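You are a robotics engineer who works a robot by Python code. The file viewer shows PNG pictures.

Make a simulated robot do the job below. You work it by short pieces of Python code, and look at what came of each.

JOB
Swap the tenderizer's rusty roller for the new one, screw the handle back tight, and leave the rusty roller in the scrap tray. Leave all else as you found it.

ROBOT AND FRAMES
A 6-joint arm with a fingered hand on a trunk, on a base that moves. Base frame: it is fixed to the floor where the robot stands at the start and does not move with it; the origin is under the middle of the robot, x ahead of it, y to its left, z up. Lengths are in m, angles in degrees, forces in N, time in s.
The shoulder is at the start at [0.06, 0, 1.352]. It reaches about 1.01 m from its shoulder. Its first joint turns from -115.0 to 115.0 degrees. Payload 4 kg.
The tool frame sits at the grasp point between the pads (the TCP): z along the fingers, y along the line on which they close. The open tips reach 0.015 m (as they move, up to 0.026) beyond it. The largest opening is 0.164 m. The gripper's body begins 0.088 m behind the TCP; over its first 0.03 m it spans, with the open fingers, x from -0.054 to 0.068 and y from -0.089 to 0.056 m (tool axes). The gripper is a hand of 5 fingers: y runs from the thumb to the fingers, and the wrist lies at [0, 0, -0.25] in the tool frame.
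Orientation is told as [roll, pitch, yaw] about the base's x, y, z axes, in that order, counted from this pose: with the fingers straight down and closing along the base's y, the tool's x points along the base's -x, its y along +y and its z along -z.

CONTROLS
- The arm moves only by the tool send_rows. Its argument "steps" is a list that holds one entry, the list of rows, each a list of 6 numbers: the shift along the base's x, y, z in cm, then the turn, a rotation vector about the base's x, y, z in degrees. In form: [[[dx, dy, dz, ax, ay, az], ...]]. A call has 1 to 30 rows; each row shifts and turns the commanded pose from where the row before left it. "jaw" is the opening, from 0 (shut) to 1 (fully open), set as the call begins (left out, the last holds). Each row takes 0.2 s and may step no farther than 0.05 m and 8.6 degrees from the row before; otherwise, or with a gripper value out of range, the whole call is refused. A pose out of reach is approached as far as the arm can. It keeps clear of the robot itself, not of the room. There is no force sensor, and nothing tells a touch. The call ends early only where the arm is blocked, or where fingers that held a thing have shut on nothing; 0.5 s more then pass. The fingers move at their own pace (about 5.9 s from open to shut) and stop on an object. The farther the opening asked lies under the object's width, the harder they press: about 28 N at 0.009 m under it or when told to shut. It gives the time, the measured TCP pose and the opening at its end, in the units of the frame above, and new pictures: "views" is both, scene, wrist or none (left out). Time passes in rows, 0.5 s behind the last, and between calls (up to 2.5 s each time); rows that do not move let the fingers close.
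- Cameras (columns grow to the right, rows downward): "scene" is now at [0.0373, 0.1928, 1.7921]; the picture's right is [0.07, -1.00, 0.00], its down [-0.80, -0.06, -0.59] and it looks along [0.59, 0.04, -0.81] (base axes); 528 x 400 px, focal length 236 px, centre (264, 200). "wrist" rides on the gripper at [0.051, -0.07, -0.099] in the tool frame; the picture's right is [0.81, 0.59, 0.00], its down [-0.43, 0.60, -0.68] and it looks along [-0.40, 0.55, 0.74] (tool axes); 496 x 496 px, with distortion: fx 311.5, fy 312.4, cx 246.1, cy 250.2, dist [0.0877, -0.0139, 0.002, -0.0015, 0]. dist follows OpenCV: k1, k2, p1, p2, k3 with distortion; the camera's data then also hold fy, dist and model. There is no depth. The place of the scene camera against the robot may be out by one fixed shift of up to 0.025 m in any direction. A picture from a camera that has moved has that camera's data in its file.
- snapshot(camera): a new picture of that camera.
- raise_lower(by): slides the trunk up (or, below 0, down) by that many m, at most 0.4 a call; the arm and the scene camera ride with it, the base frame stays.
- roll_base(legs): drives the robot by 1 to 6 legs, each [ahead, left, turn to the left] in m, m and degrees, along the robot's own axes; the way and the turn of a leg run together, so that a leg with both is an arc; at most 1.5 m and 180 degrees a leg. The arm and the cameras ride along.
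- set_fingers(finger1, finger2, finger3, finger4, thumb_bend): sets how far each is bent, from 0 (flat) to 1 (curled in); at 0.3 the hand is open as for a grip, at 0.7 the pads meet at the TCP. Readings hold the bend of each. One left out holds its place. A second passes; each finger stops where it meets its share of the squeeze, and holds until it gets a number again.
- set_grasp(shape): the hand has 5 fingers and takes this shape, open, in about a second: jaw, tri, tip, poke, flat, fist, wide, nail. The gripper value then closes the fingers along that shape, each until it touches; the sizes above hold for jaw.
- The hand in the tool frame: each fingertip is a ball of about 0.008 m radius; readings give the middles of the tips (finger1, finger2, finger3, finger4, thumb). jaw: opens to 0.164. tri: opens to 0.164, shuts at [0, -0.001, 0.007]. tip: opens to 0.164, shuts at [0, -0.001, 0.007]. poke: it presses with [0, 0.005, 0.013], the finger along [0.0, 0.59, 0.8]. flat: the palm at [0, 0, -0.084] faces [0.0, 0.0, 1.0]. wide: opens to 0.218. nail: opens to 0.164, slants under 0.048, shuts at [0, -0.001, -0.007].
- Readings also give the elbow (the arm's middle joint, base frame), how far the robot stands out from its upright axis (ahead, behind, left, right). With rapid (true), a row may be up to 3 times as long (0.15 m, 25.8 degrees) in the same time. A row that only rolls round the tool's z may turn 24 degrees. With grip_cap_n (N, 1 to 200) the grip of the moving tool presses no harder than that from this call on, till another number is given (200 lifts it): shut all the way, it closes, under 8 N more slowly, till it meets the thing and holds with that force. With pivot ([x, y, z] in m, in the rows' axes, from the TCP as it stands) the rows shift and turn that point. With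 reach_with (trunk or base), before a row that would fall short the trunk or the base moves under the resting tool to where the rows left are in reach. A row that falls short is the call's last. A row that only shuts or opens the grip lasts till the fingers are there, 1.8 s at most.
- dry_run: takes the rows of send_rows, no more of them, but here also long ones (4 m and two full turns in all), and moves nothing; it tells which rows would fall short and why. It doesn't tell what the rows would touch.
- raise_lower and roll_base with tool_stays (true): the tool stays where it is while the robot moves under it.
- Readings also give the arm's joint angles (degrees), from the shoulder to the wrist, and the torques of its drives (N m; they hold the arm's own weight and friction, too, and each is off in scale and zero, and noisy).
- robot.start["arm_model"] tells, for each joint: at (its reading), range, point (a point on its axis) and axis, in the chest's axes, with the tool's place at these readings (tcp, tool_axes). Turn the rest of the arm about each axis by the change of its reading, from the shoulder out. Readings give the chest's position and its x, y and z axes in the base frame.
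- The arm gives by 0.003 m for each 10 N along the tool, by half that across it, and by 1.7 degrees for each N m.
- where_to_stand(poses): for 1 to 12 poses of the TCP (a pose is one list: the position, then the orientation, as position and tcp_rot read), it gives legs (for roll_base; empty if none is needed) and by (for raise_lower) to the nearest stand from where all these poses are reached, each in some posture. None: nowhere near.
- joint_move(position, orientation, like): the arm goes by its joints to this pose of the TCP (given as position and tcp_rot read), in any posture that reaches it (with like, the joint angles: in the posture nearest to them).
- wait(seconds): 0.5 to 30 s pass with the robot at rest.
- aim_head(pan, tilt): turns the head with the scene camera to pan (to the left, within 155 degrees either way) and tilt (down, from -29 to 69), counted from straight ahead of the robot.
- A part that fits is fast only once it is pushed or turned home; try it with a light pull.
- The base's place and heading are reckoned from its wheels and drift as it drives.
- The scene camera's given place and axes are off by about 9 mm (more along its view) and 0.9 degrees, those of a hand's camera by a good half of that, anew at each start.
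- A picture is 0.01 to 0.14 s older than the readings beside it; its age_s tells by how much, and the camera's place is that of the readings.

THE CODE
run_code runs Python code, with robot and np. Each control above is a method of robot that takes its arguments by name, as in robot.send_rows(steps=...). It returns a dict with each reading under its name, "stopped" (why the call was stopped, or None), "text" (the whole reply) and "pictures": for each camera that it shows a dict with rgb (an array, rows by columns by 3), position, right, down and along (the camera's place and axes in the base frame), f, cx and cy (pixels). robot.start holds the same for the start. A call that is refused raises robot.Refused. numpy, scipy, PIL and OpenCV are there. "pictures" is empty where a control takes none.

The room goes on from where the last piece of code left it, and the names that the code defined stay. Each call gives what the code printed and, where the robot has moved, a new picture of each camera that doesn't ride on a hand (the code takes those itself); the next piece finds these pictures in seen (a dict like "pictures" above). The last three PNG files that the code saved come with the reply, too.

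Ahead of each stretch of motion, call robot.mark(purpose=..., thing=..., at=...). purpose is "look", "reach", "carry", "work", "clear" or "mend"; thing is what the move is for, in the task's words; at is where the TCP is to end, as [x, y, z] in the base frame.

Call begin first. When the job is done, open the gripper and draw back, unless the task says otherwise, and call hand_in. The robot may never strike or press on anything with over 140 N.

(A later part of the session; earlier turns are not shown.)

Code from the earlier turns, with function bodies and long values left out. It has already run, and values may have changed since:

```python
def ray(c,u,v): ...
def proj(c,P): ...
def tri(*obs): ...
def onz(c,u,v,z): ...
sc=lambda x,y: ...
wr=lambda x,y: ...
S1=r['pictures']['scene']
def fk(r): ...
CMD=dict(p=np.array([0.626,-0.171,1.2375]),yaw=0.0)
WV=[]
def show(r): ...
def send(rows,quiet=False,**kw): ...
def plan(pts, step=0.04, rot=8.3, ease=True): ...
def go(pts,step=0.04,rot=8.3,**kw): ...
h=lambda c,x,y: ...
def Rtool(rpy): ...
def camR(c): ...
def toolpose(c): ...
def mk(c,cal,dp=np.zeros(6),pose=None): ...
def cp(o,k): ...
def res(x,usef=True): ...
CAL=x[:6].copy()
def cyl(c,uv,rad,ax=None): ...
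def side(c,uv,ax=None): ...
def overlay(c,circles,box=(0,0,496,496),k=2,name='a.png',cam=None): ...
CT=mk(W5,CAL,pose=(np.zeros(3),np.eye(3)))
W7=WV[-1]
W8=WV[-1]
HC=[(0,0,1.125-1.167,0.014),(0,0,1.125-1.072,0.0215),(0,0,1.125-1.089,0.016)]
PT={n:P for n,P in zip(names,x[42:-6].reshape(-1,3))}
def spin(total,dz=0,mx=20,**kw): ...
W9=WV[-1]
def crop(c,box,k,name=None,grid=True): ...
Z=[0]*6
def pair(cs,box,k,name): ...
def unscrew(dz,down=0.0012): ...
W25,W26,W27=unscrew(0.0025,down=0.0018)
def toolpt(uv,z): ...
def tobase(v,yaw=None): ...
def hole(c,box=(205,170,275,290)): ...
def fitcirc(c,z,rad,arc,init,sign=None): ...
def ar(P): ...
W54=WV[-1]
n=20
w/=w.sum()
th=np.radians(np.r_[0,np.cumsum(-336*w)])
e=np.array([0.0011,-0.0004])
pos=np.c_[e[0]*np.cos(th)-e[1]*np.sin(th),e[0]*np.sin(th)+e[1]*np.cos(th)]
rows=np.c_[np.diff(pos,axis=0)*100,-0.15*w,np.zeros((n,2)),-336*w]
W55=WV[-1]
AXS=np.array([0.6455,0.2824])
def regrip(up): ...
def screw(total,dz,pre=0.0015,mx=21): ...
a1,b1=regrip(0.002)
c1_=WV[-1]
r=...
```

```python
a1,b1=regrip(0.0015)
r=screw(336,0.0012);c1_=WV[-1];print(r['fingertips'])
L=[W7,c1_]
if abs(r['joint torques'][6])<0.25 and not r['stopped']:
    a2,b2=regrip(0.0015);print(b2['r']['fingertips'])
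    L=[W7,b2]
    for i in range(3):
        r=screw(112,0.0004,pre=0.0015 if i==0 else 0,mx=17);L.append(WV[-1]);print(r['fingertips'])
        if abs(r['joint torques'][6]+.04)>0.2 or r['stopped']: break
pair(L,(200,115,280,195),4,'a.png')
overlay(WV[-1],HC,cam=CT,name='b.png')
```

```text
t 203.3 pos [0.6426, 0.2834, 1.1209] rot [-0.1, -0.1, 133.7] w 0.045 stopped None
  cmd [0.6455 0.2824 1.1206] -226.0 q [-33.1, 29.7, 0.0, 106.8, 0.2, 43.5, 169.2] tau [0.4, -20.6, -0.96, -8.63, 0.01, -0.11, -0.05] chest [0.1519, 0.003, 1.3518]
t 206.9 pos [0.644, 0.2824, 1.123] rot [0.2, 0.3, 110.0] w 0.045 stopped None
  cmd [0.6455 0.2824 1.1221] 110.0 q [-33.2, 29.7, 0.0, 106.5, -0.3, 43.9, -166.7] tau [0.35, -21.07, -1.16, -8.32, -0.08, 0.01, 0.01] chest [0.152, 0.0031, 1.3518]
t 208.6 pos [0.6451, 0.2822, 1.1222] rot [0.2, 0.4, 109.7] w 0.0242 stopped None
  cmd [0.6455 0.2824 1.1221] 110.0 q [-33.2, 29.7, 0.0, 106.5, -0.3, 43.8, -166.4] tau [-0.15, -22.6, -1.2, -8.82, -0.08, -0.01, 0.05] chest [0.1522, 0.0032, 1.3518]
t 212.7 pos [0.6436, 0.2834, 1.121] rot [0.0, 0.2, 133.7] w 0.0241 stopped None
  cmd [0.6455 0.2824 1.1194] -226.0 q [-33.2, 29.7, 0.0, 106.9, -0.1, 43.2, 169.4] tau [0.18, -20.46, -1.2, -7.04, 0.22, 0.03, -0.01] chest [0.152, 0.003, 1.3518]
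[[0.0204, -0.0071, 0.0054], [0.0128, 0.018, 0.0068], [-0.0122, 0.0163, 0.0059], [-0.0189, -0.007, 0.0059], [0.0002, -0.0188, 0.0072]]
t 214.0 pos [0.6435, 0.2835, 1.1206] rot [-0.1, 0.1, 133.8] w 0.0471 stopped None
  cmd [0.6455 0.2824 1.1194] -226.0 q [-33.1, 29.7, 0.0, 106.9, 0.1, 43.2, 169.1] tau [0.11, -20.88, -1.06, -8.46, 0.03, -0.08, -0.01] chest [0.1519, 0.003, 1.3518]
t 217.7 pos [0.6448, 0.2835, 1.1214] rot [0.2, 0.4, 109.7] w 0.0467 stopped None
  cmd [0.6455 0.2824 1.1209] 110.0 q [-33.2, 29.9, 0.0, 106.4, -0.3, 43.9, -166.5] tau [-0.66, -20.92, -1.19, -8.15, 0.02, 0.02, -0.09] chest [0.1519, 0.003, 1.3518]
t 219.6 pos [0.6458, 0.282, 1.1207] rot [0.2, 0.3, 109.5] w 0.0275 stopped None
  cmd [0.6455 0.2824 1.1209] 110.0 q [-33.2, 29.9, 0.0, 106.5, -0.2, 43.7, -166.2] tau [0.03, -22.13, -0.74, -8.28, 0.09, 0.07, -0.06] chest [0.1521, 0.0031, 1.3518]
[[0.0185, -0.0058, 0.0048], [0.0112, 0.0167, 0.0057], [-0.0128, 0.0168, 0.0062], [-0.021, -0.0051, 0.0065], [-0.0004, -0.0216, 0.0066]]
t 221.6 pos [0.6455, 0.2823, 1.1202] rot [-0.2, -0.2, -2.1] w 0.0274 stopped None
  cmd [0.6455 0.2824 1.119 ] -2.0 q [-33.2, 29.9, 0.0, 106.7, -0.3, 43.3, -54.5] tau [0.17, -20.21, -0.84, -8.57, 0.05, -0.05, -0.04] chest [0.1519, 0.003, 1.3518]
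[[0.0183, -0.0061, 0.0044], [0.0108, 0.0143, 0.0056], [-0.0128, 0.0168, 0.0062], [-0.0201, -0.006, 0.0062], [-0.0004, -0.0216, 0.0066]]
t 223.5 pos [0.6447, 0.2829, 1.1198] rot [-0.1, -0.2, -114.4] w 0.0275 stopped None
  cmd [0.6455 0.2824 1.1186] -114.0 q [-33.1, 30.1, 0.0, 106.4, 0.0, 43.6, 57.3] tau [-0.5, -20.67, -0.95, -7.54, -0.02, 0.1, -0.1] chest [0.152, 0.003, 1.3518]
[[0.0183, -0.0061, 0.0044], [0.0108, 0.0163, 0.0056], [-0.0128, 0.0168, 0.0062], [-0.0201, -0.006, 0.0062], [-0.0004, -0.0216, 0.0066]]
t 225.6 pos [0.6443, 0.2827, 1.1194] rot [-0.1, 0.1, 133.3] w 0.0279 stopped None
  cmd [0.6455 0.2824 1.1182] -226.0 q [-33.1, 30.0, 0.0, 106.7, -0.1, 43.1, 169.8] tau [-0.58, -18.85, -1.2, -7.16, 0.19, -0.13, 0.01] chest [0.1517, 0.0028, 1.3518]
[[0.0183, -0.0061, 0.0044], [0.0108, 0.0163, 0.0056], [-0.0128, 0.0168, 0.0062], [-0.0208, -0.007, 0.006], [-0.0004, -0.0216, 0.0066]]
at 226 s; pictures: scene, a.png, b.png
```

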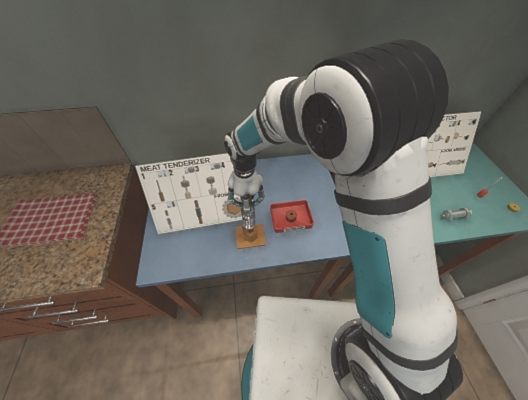

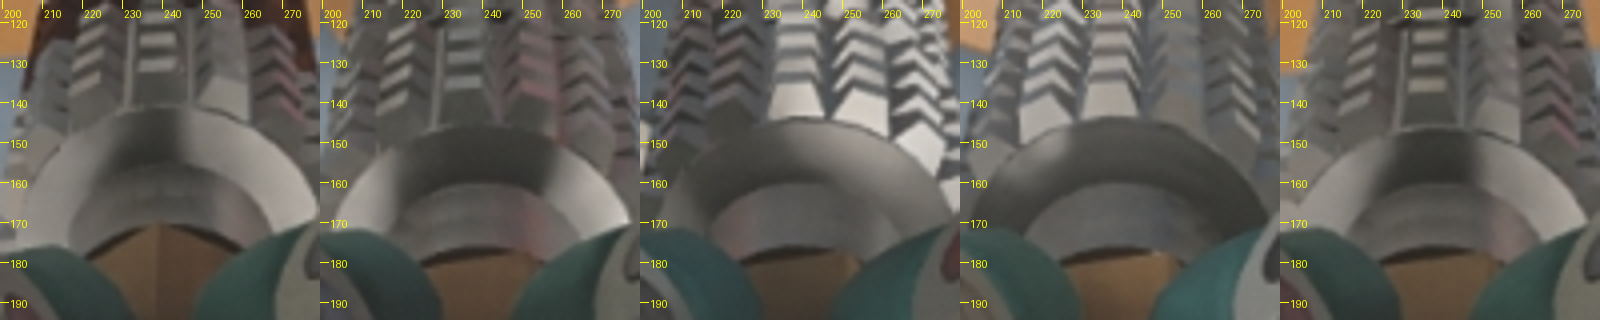

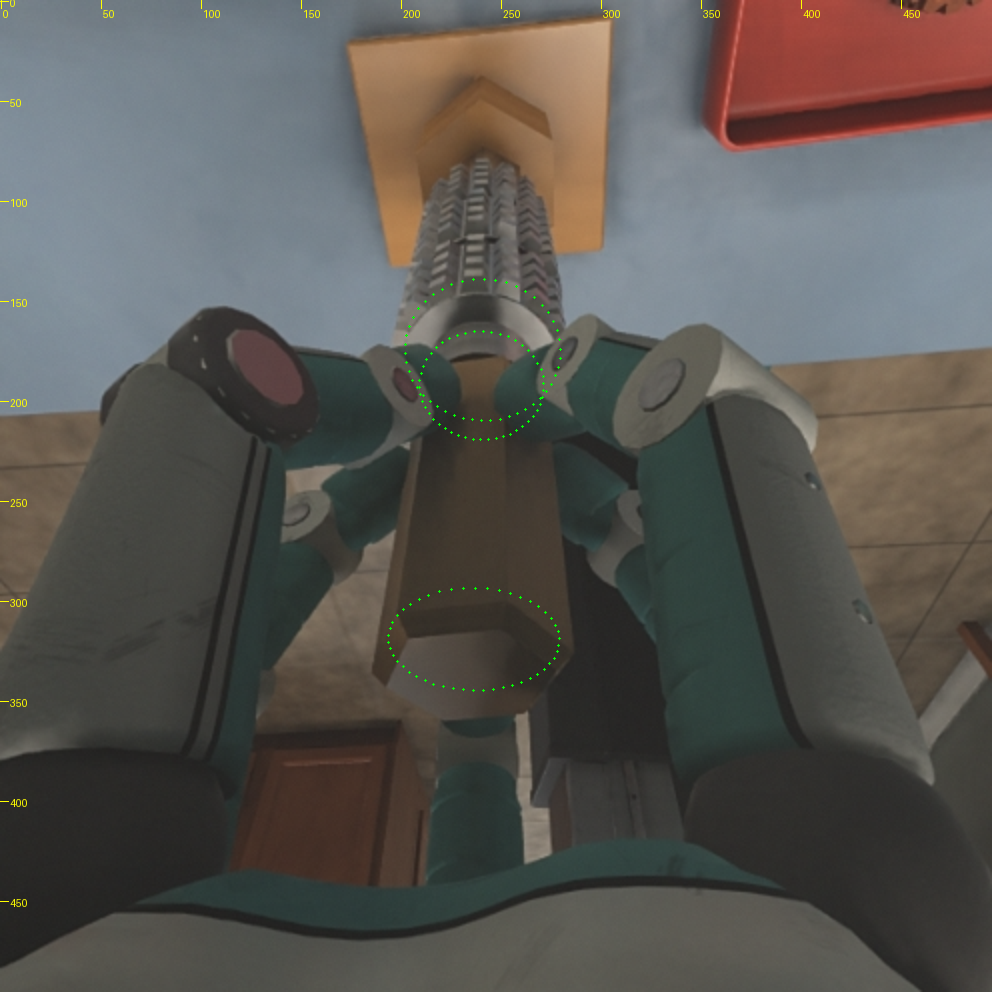

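```python
def twist(r):
    T=np.array(r['fingertips']);a=np.degrees(np.arctan2(T[:,1],T[:,0]))-np.array([-18,54,126,198,270]);return round(float(((a+180)%360-180).mean()),1)
print('loosening twist',twist(W7['r']),twist(W8['r']),twist(W9['r']))
a2,b2=regrip(0.002);tw0=twist(b2['r']);print(tw0)
L=[b2]
for i in range(8):
    r=screw(42,0.00015,pre=0.0015 if i==0 else 0,mx=14);L.append(WV[-1]);print('twist',twist(r),r['fingertips'])
    if abs(r['joint torques'][6]+.04)>0.17 or abs(twist(r)-tw0)>3 or r['stopped']: break
pair([L[0]]+L[-3:],(180,110,300,370),3,'a.png')
overlay(WV[-1],HC,cam=CT,name='b.png')
```

```text
loosening twist 0.9 -4.5 -0.1
t 226.9 pos [0.6436, 0.282, 1.1185] rot [0.0, 0.2, 133.6] w 0.0455 stopped None
  cmd [0.6455 0.2824 1.1182] -226.0 q [-33.2, 29.9, 0.0, 106.9, -0.2, 42.9, 169.6] tau [0.04, -21.52, -0.79, -8.16, -0.06, -0.04, -0.09] chest [0.1519, 0.0031, 1.3518]
t 230.5 pos [0.6434, 0.283, 1.1202] rot [-0.1, 0.4, 109.9] w 0.0453 stopped None
  cmd [0.6455 0.2824 1.1202] 110.0 q [-33.3, 29.8, 0.0, 106.8, -0.5, 43.2, -166.4] tau [-0.06, -21.52, -1.15, -8.32, -0.07, 0.12, 0.02] chest [0.1518, 0.0031, 1.3518]
t 232.7 pos [0.6439, 0.2822, 1.1198] rot [0.0, 0.5, 109.6] w 0.0259 stopped None
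  cmd [0.6455 0.2824 1.1202] 110.0 q [-33.3, 29.9, 0.0, 106.8, -0.5, 43.2, -166.1] tau [-0.12, -25.23, -1.18, -10.14, 0.0, -0.02, -0.06] chest [0.1524, 0.0033, 1.3517]
0.8
t 233.9 pos [0.6444, 0.2824, 1.1194] rot [0.1, 0.3, 67.7] w 0.0259 stopped None
  cmd [0.6455 0.2824 1.1186] 68.0 q [-33.2, 30.1, 0.0, 106.6, -0.1, 43.4, -124.5] tau [-1.22, -21.88, -1.28, -8.46, 0.19, 0.45, -0.02] chest [0.1526, 0.0031, 1.3518]
twist 0.6 [[0.0187, -0.0055, 0.0046], [0.0127, 0.0175, 0.0064], [-0.012, 0.0162, 0.0063], [-0.0173, -0.0056, 0.0057], [0.0003, -0.0191, 0.006]]
t 235.0 pos [0.6439, 0.2824, 1.1193] rot [-0.2, 0.0, 25.6] w 0.0259 stopped None
  cmd [0.6455 0.2824 1.1184] 26.0 q [-33.3, 30.0, 0.0, 106.7, -0.2, 43.2, -82.3] tau [-0.33, -21.86, -1.0, -8.11, 0.33, 0.48, -0.02] chest [0.1525, 0.0031, 1.3518]
twist 0.6 [[0.0187, -0.0055, 0.0046], [0.0127, 0.0175, 0.0064], [-0.012, 0.0162, 0.0063], [-0.0173, -0.0056, 0.0057], [0.0003, -0.0191, 0.006]]
t 236.2 pos [0.6438, 0.2819, 1.1177] rot [-0.1, -0.1, -16.1] w 0.0259 stopped None
  cmd [0.6455 0.2824 1.1183] -16.0 q [-33.2, 30.1, 0.0, 106.8, -0.1, 43.1, -40.6] tau [-1.35, -22.07, -1.01, -8.88, 0.81, 0.25, 0.24] chest [0.1526, 0.0026, 1.3521]
twist -5.2 [[0.0188, -0.0086, 0.0057], [0.0148, 0.0165, 0.0064], [-0.01, 0.018, 0.0055], [-0.0179, -0.0033, 0.005], [0.0003, -0.0191, 0.006]]
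at 236 s; pictures: scene, a.png, b.png
```

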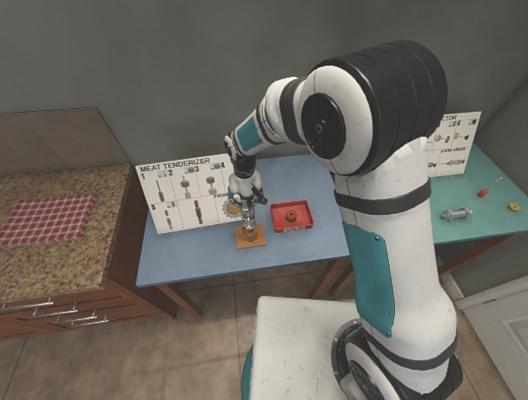

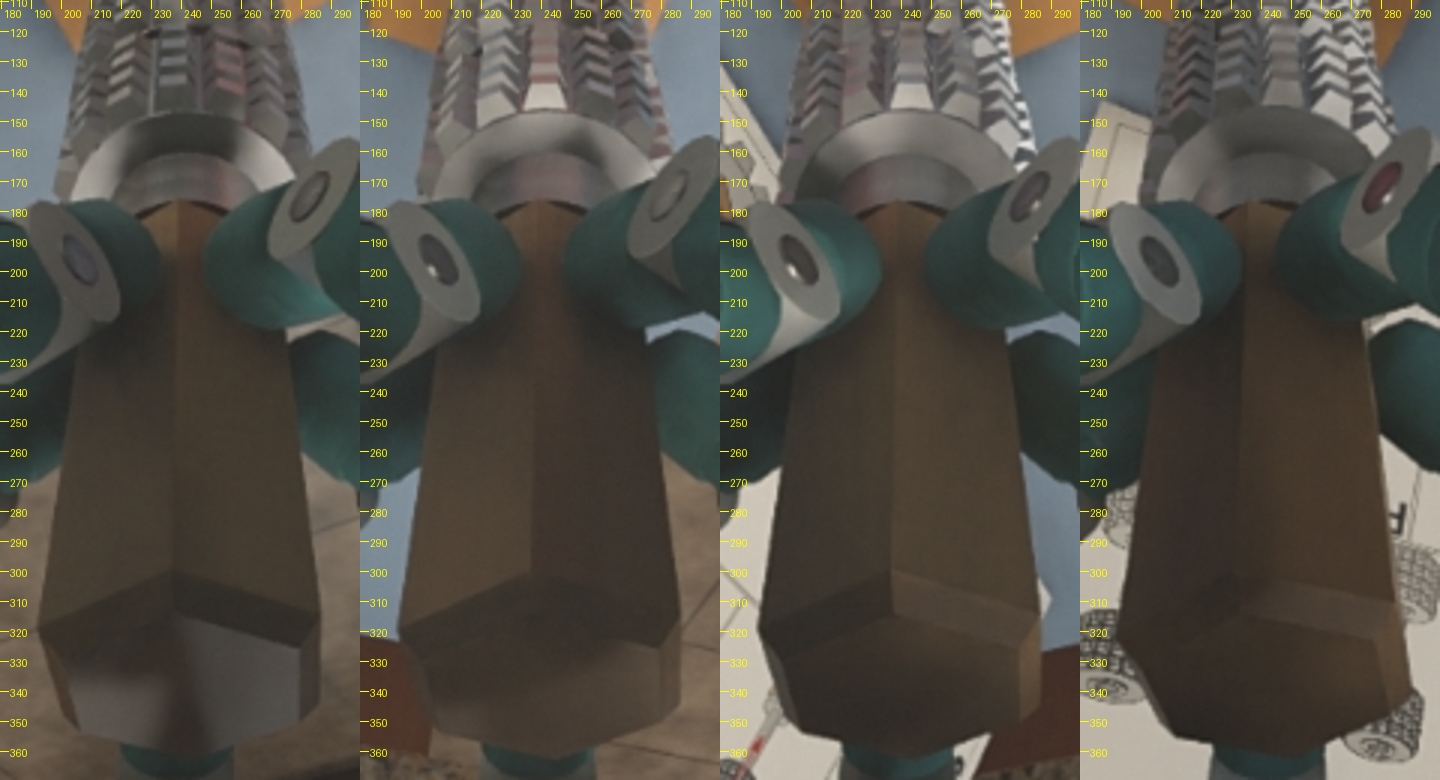

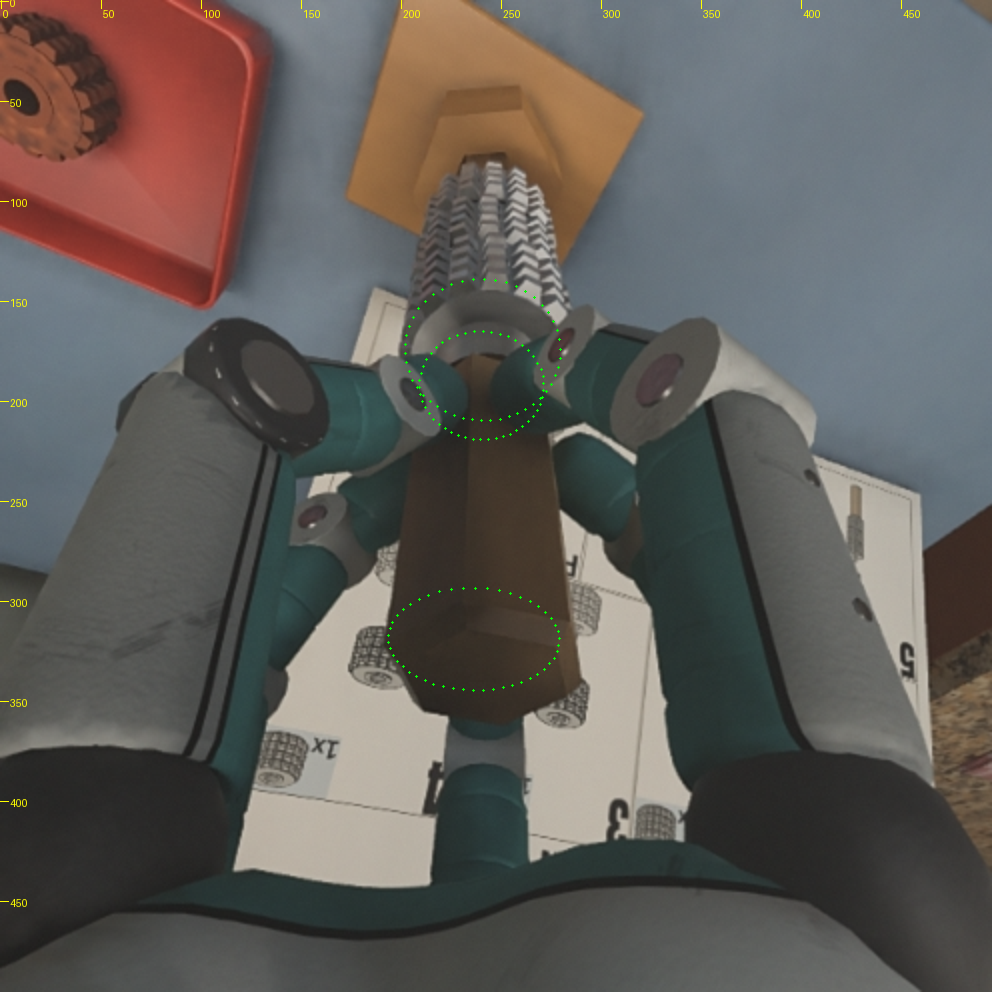

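```python
L=[WV[-1]]
for i in range(2):
    r=send([[0,0,0,0,0,-6]]*2,views='wrist');L.append(WV[-1]);print('twist',twist(r),r['fingertips'])
    if abs(r['joint torques'][6]+.04)>0.9 or r['stopped']: break
pair(L,(165,0,330,370),3,'a.png')
print({n:(proj(mk(WV[-1],CAL),PT[n])[0]).round() for n in ('FL','FR','BL','BR')})
```

```text
t 237.0 pos [0.6454, 0.282, 1.1184] rot [-0.3, 0.1, -27.4] w 0.026 stopped None
  cmd [0.6455 0.2824 1.1183] -28.0 q [-33.0, 30.2, 0.0, 106.6, 0.2, 43.4, -29.8] tau [-1.42, -22.54, -1.46, -8.42, 0.99, 0.2, 0.49] chest [0.1527, 0.0026, 1.3521]
twist -7.9 [[0.019, -0.0088, 0.0052], [0.0162, 0.0146, 0.0055], [-0.0086, 0.0183, 0.005], [-0.0184, -0.0028, 0.0049], [-0.0001, -0.0182, 0.0064]]
t 237.9 pos [0.6451, 0.2821, 1.1184] rot [-0.2, 0.0, -39.0] w 0.0259 stopped None
  cmd [0.6455 0.2824 1.1183] -40.0 q [-33.1, 30.0, 0.0, 106.8, -0.1, 43.3, -18.1] tau [-2.53, -23.3, -1.55, -8.64, 1.76, 0.14, 0.99] chest [0.1534, 0.0012, 1.3518]
twist -10.7 [[0.0182, -0.0113, 0.0049], [0.0169, 0.0144, 0.006], [-0.006, 0.0192, 0.0051], [-0.0167, -0.0029, 0.0044], [0.0002, -0.0196, 0.0061]]
{'FL': array([313.,  19.]), 'FR': array([180.,   9.]), 'BL': array([295., 132.]), 'BR': array([189., 125.])}
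at 238 s; pictures: scene, a.png
```

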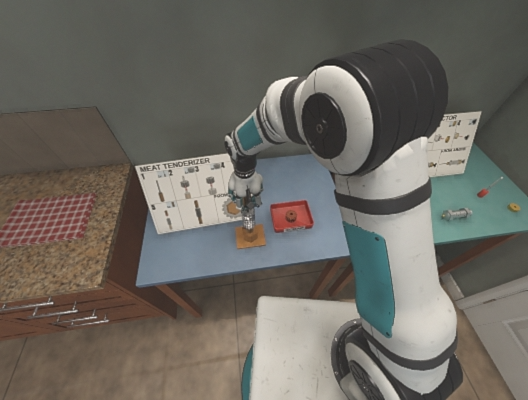

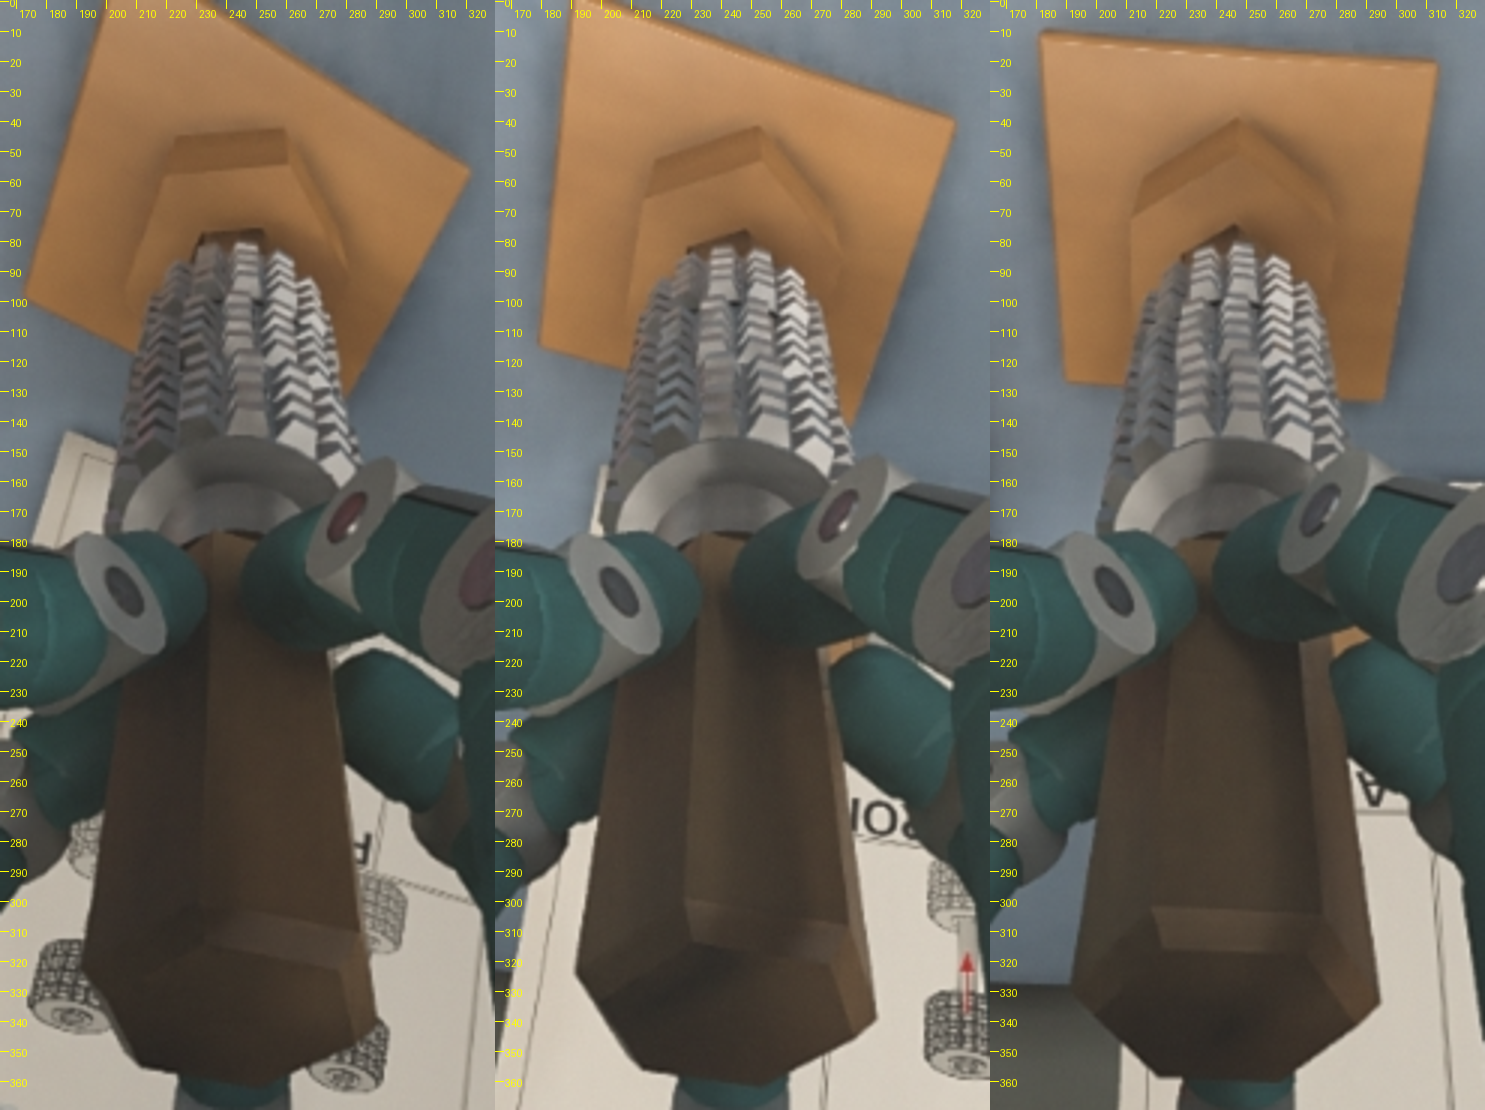

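```python
robot.mark(purpose='clear',thing='tenderizer handle',at=[0.57,0.14,1.27])
r=send([Z],jaw=0.4,views='wrist');W60=WV[-1]
assert r['width']>0.05
overlay(W60,[(0,0,1.1195-1.167,0.014),(0,0,1.1195-1.072,0.0215)],cam=CT,name='a.png',box=(160,0,330,380),k=3)
```

```text
t 240.0 pos [0.643, 0.282, 1.1193] rot [-0.3, 0.0, -40.3] w 0.0646 stopped None
  cmd [0.6455 0.2824 1.1183] -40.0 q [-33.1, 30.1, 0.0, 106.7, -0.1, 43.3, -16.6] tau [-0.28, -20.79, -1.22, -8.37, -0.02, -0.05, -0.04] chest [0.1519, 0.0022, 1.3524]
at 240 s; pictures: scene, a.png
```

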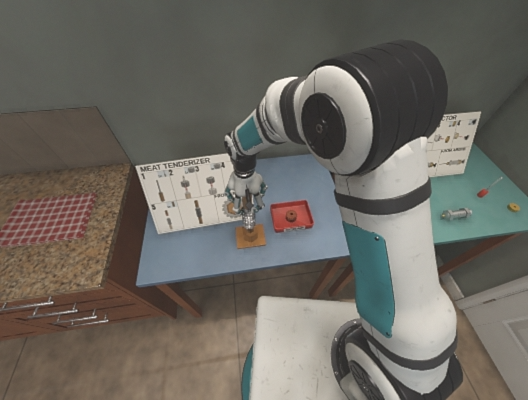

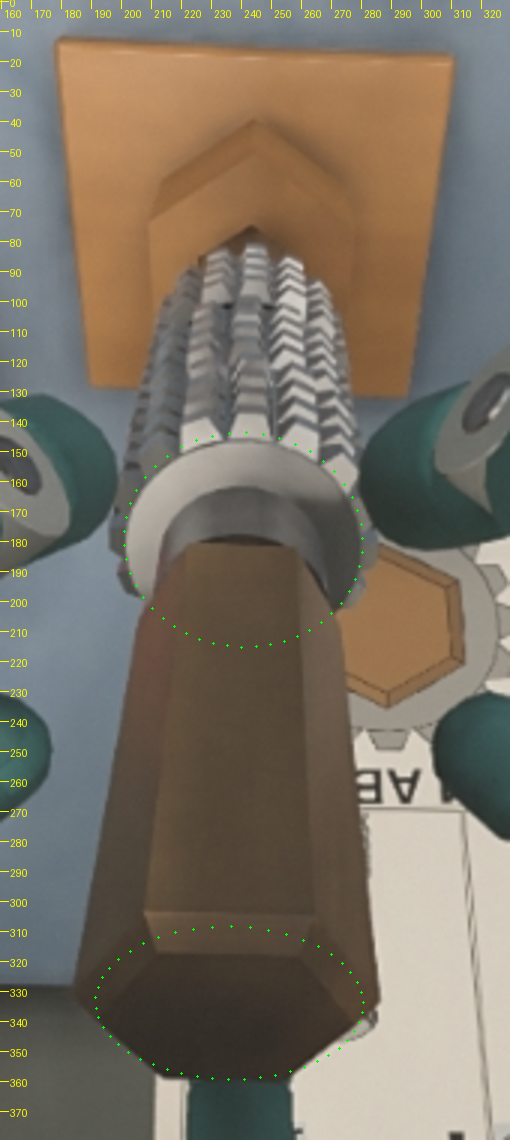

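```python
robot.mark(purpose='clear',thing='tenderizer handle',at=[0.54,0.08,1.23])
r=go([(*AXS,1.21,-36),(0.625,0.24,1.235,-26),(0.54,0.08,1.23,8)],step=0.035,jaw=1.0,views='both')
crop(WV[-1],(0,0,496,496),2,'a.png')
pair([S1,r['pictures']['scene']],(190,140,350,290),5,'b.png')
```

```text
t 242.8 pos [0.5382, 0.0813, 1.2291] rot [0.1, 0.2, 7.8] w 0.1631 stopped None
  cmd [0.54 0.08 1.23] 8.0 q [-13.7, -6.1, 0.0, 135.7, 0.1, 50.5, -84.2] tau [0.33, -9.19, -1.28, -8.43, -0.02, -0.02, -0.03] chest [0.1522, -0.0001, 1.3531]
at 243 s; pictures: scene, a.png, b.png
```

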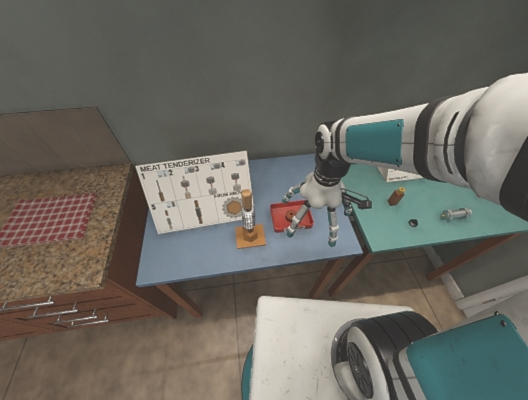

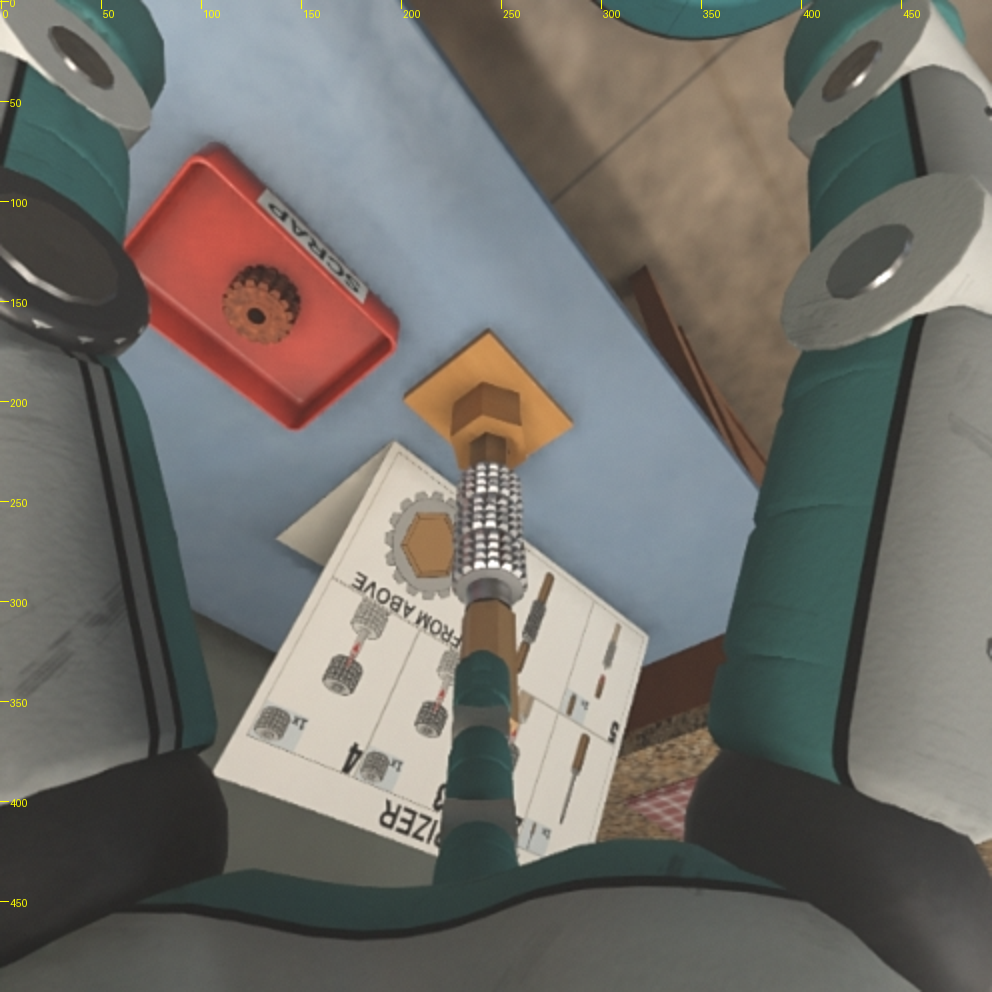

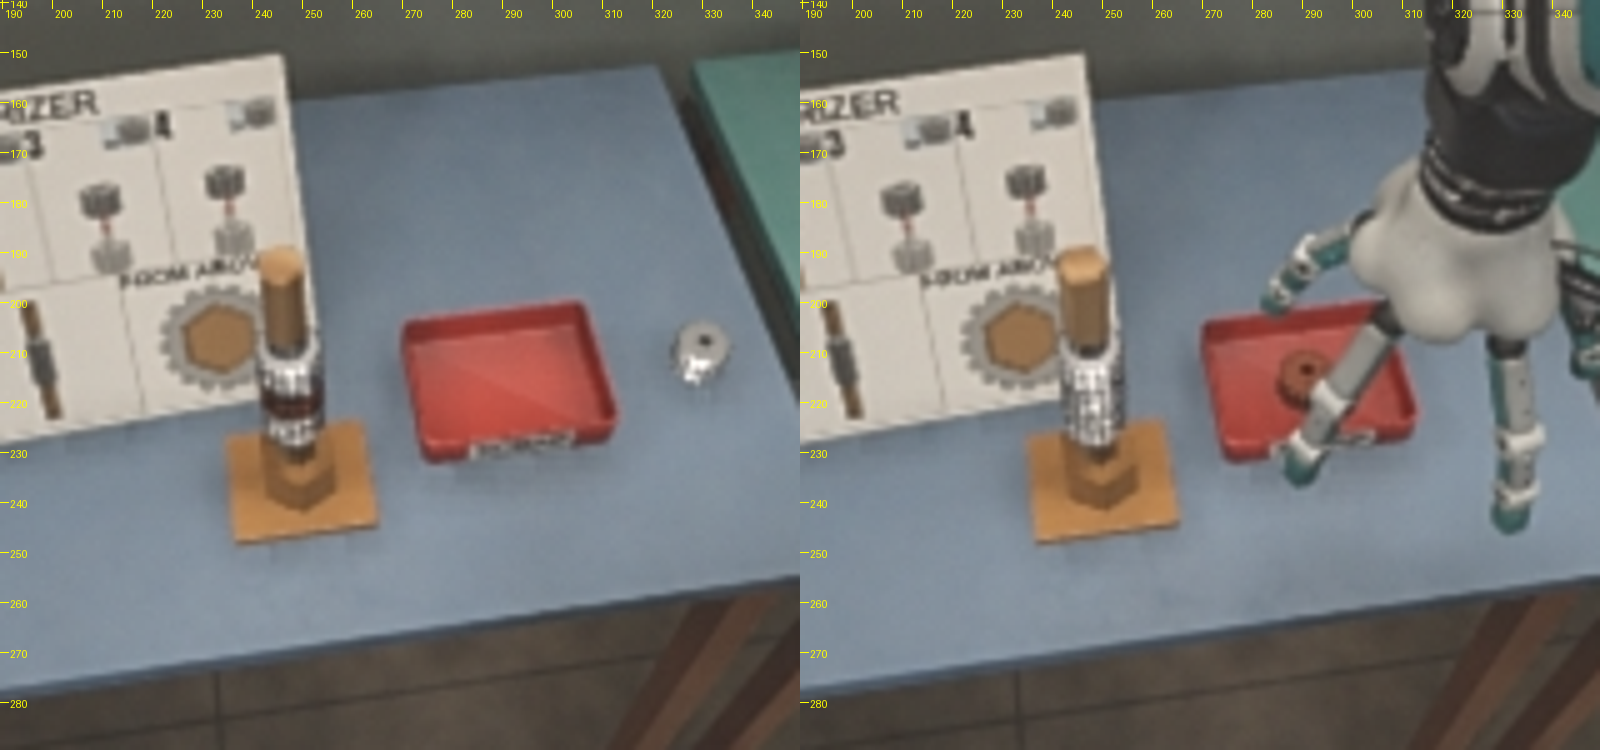

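Request:
hand_in()

```text
Handed in.
```

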